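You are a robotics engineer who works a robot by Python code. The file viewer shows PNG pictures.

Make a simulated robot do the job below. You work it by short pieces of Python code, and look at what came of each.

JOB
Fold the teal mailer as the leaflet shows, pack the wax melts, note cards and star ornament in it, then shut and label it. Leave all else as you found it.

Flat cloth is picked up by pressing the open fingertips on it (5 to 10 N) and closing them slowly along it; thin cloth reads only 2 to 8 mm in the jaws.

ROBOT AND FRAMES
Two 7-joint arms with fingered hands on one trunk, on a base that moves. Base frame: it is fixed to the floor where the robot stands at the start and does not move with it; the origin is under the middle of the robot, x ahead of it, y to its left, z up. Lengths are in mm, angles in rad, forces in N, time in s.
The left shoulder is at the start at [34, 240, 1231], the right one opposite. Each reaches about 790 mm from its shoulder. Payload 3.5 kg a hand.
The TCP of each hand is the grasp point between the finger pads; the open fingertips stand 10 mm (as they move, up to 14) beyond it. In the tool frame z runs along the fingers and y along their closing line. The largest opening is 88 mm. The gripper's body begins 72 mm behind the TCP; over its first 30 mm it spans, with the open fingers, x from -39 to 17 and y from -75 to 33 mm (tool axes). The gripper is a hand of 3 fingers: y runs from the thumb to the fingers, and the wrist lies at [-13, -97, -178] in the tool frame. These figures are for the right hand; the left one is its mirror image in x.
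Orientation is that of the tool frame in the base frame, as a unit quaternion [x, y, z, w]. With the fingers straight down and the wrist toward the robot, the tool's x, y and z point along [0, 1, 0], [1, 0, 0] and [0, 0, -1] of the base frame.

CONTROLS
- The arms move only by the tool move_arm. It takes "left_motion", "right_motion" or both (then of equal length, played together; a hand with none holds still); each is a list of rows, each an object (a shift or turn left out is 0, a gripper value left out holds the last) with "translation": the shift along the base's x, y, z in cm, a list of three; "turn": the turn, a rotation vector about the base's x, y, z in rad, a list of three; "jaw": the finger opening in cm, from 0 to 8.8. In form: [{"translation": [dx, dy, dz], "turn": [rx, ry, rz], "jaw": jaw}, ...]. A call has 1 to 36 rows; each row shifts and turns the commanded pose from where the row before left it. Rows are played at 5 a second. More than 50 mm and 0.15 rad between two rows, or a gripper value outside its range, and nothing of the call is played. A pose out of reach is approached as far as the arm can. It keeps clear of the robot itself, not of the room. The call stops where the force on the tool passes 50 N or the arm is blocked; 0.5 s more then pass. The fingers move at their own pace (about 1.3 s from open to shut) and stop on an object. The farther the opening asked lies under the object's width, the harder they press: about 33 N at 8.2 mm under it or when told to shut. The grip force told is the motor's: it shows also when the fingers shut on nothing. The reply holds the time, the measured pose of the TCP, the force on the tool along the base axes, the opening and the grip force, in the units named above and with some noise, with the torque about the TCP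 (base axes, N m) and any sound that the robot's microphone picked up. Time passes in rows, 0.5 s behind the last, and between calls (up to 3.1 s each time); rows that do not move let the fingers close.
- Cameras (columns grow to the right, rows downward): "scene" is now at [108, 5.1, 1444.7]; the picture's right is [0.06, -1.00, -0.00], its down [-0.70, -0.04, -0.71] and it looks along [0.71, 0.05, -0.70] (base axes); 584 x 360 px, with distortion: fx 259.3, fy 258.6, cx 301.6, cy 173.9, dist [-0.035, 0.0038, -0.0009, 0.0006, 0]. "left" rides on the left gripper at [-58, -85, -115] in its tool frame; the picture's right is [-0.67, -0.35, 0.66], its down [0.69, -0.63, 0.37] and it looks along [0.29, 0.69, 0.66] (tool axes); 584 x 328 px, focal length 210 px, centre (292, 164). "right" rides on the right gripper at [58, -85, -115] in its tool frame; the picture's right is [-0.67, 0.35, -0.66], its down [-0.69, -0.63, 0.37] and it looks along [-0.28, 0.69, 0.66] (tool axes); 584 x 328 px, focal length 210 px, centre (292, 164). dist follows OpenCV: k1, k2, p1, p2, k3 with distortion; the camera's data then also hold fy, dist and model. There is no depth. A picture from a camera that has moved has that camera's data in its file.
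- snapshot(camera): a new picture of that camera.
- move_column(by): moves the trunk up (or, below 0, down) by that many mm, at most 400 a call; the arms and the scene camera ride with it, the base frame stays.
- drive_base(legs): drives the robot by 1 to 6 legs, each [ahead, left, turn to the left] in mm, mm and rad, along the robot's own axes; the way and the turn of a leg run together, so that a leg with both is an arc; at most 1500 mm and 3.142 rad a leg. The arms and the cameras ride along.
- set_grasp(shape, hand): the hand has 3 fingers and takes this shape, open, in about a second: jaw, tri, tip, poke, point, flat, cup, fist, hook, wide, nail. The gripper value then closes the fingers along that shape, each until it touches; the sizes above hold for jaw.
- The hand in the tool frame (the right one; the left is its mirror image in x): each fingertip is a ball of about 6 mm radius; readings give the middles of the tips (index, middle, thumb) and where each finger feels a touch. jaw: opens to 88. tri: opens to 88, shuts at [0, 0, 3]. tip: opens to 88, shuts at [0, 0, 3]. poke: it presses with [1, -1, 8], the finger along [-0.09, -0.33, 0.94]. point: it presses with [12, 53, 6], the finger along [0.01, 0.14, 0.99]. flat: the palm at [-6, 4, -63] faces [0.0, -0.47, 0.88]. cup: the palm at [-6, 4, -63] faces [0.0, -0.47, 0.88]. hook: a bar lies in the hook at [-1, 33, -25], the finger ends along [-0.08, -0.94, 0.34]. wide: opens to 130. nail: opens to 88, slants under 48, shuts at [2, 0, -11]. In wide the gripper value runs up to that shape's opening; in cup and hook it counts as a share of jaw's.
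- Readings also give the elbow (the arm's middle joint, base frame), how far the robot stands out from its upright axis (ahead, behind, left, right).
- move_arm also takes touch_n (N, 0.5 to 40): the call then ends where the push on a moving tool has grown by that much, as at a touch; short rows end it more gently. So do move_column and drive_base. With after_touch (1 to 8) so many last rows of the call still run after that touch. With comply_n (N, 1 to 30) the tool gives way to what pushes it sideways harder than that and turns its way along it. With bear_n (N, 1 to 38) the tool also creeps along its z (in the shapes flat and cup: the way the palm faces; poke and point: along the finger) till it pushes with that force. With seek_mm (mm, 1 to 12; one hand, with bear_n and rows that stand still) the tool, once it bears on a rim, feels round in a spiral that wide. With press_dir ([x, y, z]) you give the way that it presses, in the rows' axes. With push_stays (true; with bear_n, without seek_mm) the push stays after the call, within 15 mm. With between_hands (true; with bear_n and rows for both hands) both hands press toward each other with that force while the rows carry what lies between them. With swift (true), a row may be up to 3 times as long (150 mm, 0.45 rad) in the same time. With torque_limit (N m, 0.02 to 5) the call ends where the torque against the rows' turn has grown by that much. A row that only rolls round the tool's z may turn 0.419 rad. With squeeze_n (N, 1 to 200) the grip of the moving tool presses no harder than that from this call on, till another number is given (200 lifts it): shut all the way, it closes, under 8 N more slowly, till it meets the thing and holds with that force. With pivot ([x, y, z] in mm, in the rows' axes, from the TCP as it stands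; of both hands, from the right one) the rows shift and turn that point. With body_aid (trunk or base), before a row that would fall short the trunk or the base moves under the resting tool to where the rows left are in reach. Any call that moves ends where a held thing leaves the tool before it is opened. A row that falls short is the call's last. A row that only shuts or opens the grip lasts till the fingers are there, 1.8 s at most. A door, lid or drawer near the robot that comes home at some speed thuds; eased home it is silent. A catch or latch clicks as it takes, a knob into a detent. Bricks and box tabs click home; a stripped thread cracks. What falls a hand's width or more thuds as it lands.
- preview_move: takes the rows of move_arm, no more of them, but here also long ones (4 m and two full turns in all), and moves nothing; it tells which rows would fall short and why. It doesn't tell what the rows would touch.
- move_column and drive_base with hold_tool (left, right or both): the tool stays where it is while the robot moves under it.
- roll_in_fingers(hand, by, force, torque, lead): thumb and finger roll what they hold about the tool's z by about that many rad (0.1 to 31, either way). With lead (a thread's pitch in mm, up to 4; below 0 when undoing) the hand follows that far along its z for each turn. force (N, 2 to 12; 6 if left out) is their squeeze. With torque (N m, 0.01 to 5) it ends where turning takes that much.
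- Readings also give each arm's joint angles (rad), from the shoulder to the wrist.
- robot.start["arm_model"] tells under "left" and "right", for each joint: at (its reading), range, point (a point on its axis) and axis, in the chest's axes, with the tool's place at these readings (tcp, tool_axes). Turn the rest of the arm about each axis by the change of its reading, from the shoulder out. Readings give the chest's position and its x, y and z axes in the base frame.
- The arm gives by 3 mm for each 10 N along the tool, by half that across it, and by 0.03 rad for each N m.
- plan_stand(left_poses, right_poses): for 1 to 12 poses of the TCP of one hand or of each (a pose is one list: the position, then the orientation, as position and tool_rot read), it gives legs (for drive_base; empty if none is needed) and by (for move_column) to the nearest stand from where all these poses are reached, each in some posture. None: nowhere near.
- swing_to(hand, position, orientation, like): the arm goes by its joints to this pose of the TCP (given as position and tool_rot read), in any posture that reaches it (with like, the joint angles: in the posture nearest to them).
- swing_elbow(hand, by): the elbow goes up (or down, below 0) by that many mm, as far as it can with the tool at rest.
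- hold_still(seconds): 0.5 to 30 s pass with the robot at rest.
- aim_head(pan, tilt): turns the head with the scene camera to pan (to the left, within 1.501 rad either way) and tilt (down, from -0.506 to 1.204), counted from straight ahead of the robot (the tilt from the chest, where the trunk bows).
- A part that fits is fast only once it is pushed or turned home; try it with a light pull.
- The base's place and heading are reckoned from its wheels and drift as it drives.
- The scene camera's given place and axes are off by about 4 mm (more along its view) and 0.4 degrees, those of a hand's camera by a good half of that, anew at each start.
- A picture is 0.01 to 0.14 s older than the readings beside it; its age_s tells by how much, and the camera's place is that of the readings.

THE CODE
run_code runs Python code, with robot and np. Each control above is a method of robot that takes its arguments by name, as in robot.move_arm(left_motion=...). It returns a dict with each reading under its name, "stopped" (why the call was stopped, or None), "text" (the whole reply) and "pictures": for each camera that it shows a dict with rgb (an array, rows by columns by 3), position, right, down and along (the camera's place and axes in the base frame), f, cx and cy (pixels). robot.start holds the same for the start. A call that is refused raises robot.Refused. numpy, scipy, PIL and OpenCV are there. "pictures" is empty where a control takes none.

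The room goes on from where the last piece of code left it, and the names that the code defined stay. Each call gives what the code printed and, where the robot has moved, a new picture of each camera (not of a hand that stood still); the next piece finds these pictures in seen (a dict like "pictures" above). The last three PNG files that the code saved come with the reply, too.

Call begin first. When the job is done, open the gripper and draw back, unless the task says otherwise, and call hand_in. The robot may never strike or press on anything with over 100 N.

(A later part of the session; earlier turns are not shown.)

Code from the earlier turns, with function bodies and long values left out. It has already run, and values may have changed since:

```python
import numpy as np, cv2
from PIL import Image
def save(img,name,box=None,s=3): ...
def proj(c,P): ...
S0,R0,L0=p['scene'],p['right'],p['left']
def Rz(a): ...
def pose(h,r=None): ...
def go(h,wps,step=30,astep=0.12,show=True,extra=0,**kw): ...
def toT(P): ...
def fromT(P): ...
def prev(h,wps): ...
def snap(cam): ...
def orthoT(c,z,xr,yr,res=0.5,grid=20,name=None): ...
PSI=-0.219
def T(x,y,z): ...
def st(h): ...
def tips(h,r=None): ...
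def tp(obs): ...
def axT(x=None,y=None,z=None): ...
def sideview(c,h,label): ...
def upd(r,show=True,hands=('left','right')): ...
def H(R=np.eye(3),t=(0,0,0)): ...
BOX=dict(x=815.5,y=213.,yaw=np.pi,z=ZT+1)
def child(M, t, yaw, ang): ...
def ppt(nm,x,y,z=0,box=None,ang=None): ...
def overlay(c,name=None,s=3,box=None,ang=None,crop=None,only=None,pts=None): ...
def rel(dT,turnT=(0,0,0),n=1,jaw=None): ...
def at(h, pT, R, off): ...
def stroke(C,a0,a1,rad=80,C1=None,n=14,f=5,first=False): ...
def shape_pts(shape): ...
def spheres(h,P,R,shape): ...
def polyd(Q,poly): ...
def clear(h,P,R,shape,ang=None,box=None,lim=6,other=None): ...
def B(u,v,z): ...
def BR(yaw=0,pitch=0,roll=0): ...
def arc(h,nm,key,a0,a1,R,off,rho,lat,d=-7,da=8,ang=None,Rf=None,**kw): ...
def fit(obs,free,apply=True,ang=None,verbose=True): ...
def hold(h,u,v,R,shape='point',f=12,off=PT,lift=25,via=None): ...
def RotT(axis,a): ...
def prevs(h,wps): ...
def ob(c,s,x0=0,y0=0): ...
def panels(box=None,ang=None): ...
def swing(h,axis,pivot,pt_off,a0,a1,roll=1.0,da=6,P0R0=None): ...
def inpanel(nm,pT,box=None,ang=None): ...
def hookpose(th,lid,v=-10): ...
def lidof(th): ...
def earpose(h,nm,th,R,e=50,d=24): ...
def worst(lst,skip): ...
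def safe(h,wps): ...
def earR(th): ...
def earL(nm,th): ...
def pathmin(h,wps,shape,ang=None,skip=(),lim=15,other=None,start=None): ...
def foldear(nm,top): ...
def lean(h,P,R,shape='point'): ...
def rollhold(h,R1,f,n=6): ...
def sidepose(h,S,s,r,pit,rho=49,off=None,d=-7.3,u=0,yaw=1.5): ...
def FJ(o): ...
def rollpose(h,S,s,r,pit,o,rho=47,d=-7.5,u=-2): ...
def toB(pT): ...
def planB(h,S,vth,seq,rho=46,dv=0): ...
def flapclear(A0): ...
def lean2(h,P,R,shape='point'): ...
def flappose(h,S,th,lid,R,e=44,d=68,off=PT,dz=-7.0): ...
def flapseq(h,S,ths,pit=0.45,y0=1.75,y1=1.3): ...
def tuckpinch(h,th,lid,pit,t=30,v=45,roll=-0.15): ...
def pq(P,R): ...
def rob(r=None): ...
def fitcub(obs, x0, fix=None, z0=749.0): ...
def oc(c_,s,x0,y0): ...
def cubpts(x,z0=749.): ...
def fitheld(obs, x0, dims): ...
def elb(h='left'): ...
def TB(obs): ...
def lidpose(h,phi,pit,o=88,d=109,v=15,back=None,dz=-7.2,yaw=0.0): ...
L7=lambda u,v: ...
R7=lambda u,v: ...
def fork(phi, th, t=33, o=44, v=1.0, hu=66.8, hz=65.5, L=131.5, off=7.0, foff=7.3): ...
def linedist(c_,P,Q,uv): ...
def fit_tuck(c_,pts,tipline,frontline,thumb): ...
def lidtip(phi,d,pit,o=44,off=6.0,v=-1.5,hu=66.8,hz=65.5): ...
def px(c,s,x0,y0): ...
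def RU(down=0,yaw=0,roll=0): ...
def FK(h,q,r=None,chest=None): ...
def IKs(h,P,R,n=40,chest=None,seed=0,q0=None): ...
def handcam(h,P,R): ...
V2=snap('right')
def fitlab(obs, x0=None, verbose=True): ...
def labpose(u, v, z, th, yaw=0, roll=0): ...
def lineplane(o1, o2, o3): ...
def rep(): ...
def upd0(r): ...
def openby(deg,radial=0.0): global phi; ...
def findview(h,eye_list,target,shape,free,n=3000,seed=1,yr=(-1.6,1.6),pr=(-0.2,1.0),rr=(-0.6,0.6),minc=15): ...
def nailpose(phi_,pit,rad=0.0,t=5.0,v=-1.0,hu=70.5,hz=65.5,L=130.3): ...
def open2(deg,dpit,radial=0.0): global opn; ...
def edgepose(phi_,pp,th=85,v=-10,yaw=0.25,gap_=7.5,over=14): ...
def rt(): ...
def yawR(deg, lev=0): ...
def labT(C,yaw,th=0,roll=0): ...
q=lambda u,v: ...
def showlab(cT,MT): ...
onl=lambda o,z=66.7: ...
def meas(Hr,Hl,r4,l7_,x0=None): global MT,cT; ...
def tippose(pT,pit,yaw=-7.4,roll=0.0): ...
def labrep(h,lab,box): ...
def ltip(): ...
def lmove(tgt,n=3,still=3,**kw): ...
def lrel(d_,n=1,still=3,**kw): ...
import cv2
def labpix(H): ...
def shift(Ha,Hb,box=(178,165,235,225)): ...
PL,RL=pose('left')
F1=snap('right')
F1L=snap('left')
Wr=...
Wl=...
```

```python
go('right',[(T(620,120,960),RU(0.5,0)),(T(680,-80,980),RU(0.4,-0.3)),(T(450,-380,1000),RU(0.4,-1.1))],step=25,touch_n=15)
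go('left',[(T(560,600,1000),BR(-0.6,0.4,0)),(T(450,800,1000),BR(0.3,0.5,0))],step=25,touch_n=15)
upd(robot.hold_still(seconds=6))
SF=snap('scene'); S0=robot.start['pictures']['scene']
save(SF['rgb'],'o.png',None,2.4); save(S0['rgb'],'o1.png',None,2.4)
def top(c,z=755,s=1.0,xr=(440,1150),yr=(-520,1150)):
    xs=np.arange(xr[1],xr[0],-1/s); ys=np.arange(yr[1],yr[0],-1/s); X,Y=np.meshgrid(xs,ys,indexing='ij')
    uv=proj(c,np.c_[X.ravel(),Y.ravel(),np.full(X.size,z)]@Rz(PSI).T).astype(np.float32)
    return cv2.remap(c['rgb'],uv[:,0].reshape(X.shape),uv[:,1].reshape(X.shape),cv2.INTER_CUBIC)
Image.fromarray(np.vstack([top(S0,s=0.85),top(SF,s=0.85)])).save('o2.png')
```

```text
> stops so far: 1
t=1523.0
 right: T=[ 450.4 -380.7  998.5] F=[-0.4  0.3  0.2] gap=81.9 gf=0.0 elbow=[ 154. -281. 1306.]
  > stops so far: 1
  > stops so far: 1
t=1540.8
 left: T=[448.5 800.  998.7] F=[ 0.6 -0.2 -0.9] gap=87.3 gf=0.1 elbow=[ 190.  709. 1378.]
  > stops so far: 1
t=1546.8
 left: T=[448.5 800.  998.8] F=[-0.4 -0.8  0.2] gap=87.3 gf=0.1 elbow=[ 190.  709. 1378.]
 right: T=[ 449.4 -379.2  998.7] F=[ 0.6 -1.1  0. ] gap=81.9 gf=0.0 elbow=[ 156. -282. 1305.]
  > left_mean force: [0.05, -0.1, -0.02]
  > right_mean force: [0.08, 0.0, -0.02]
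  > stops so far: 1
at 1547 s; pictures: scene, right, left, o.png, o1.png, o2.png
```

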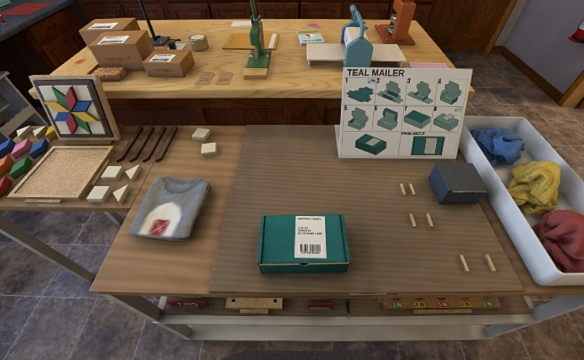

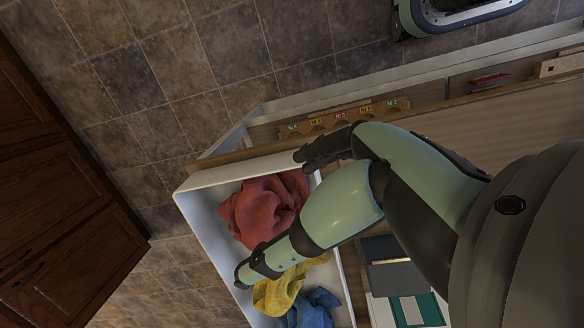

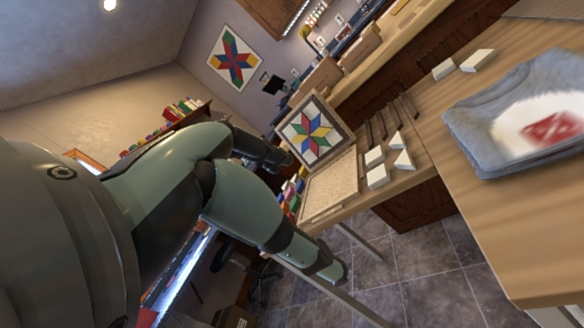

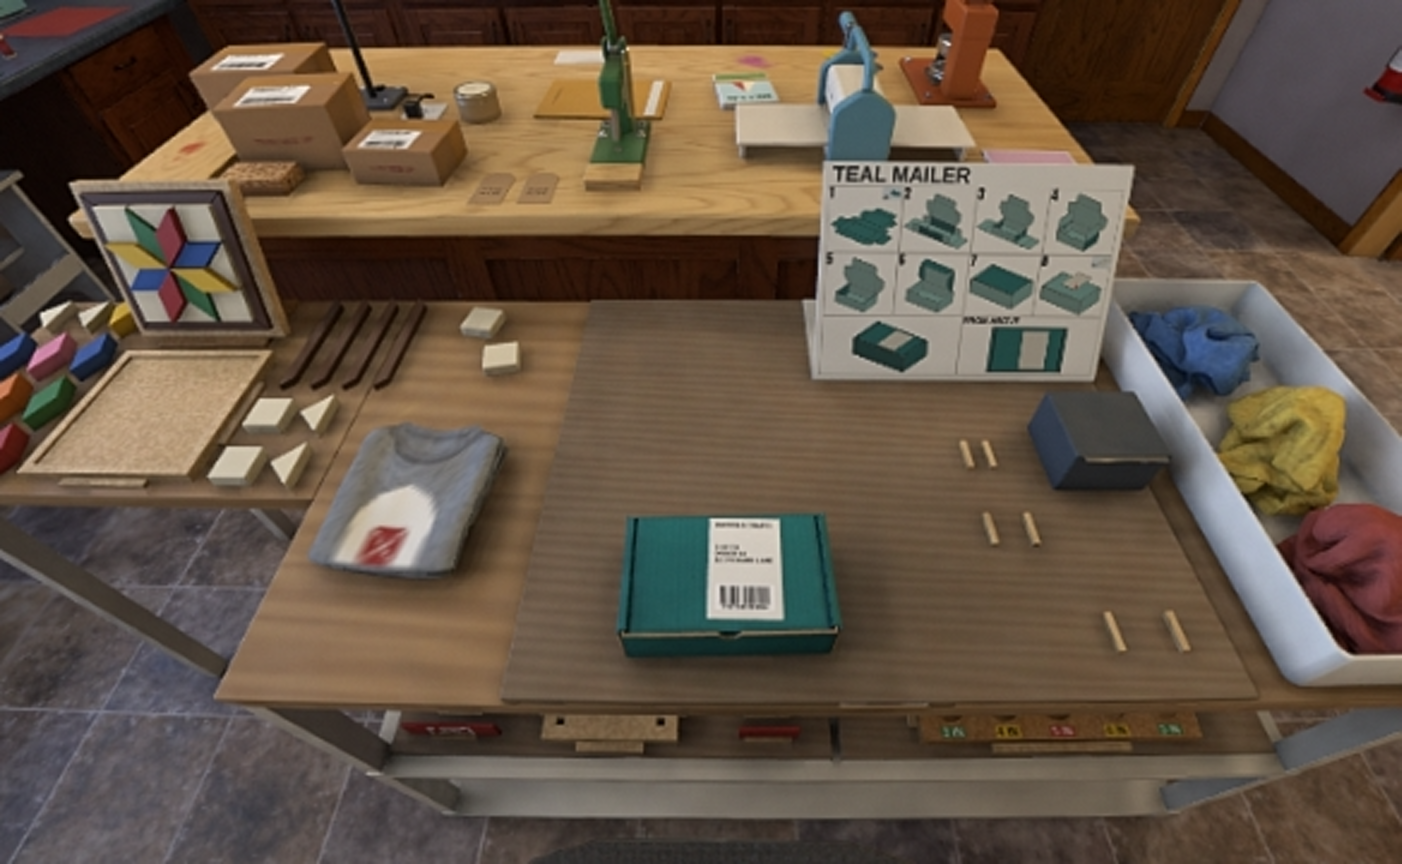

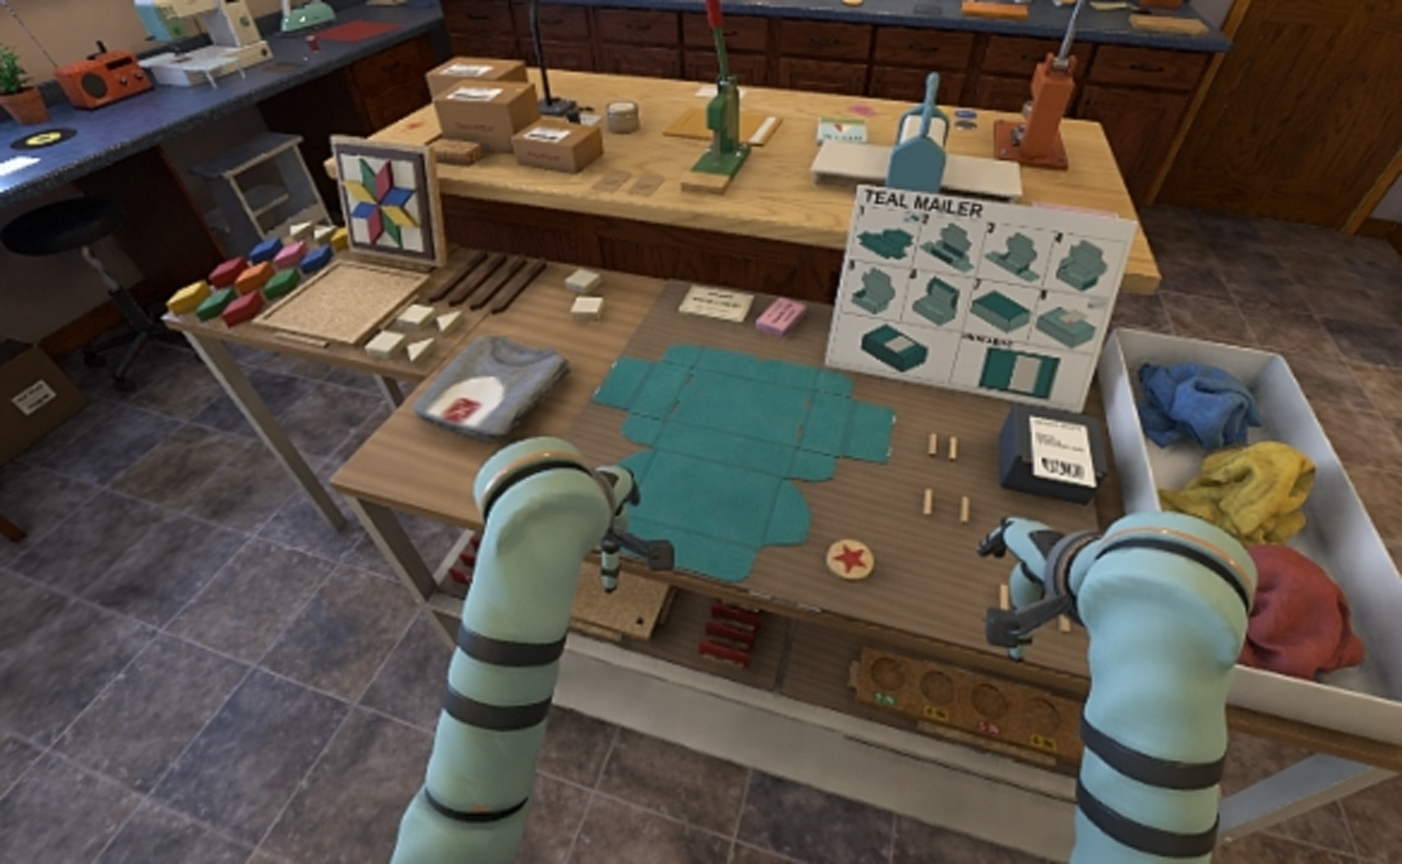

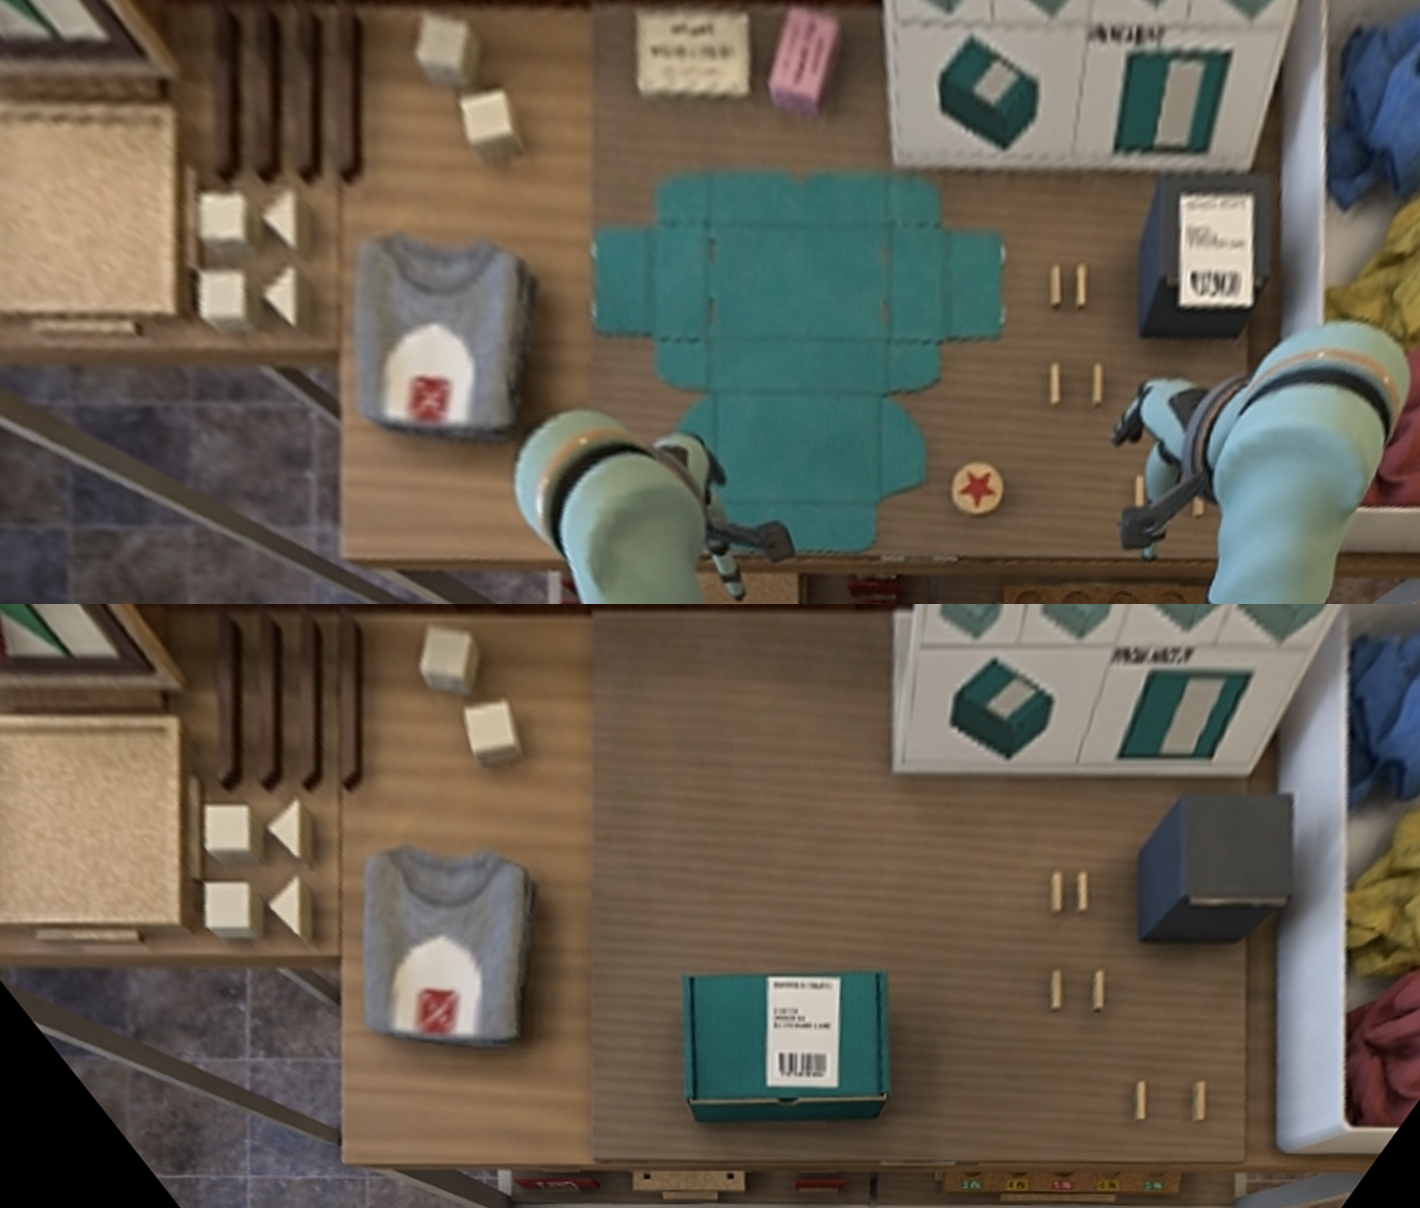

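```python
save(V2['rgb'],'o.png',(0,0,340,300),3.6); save(SF['rgb'],'o1.png',(245,200,365,285),9)
```

```text
at 1547 s; pictures: o.png, o1.png
```

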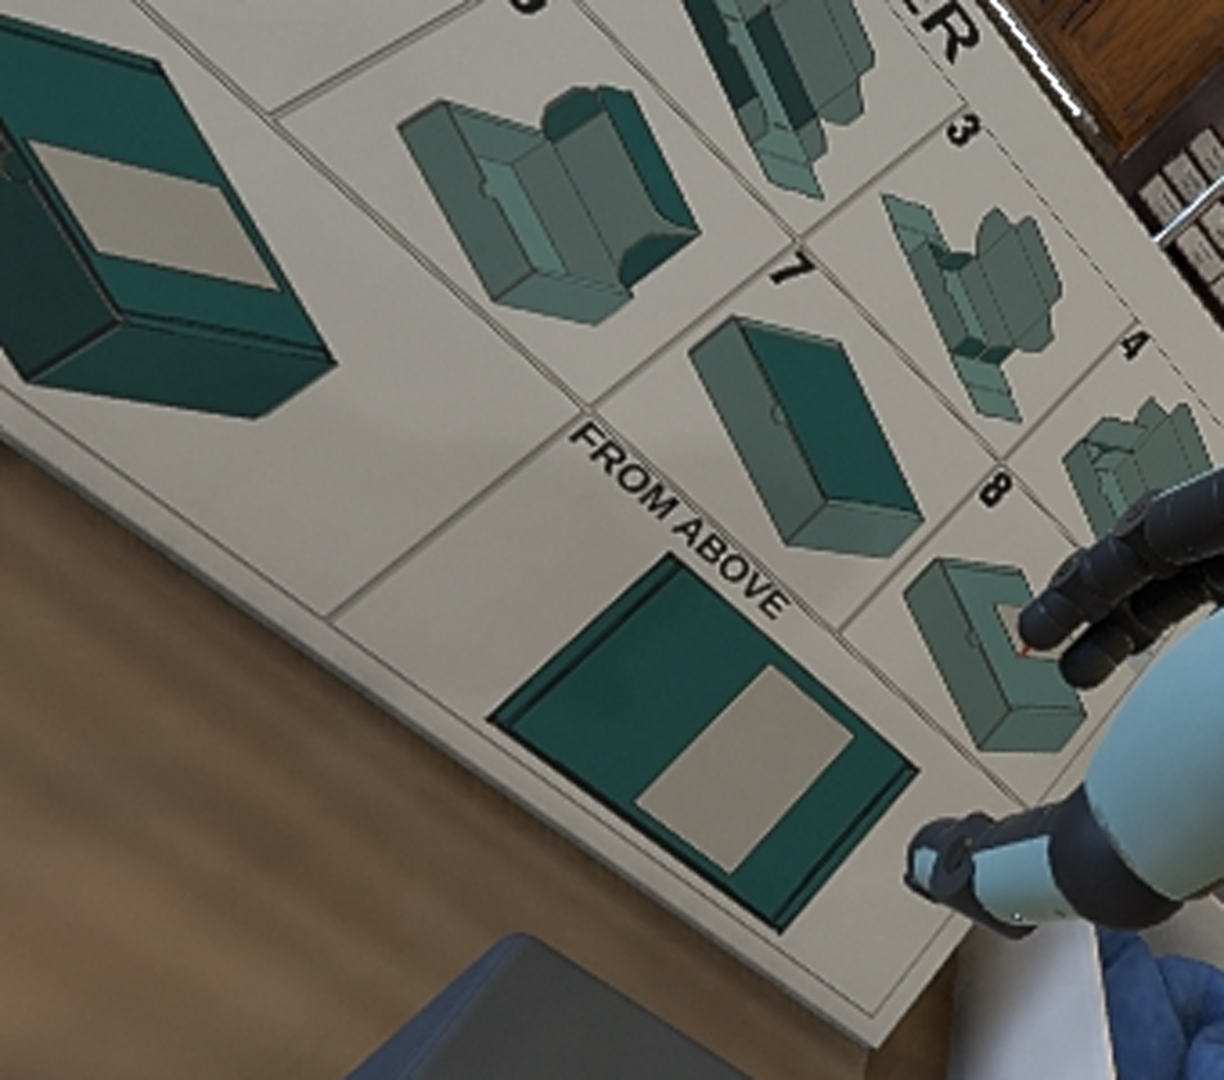

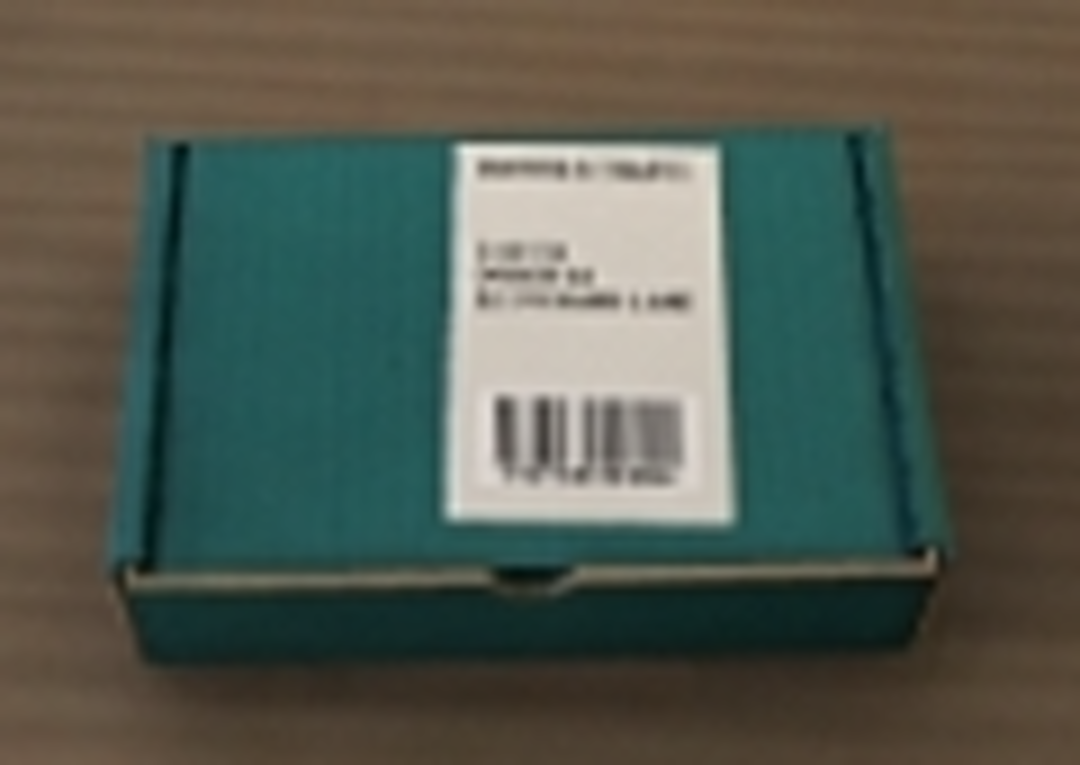

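Request:
hand_in()

```text
Handed in.
```

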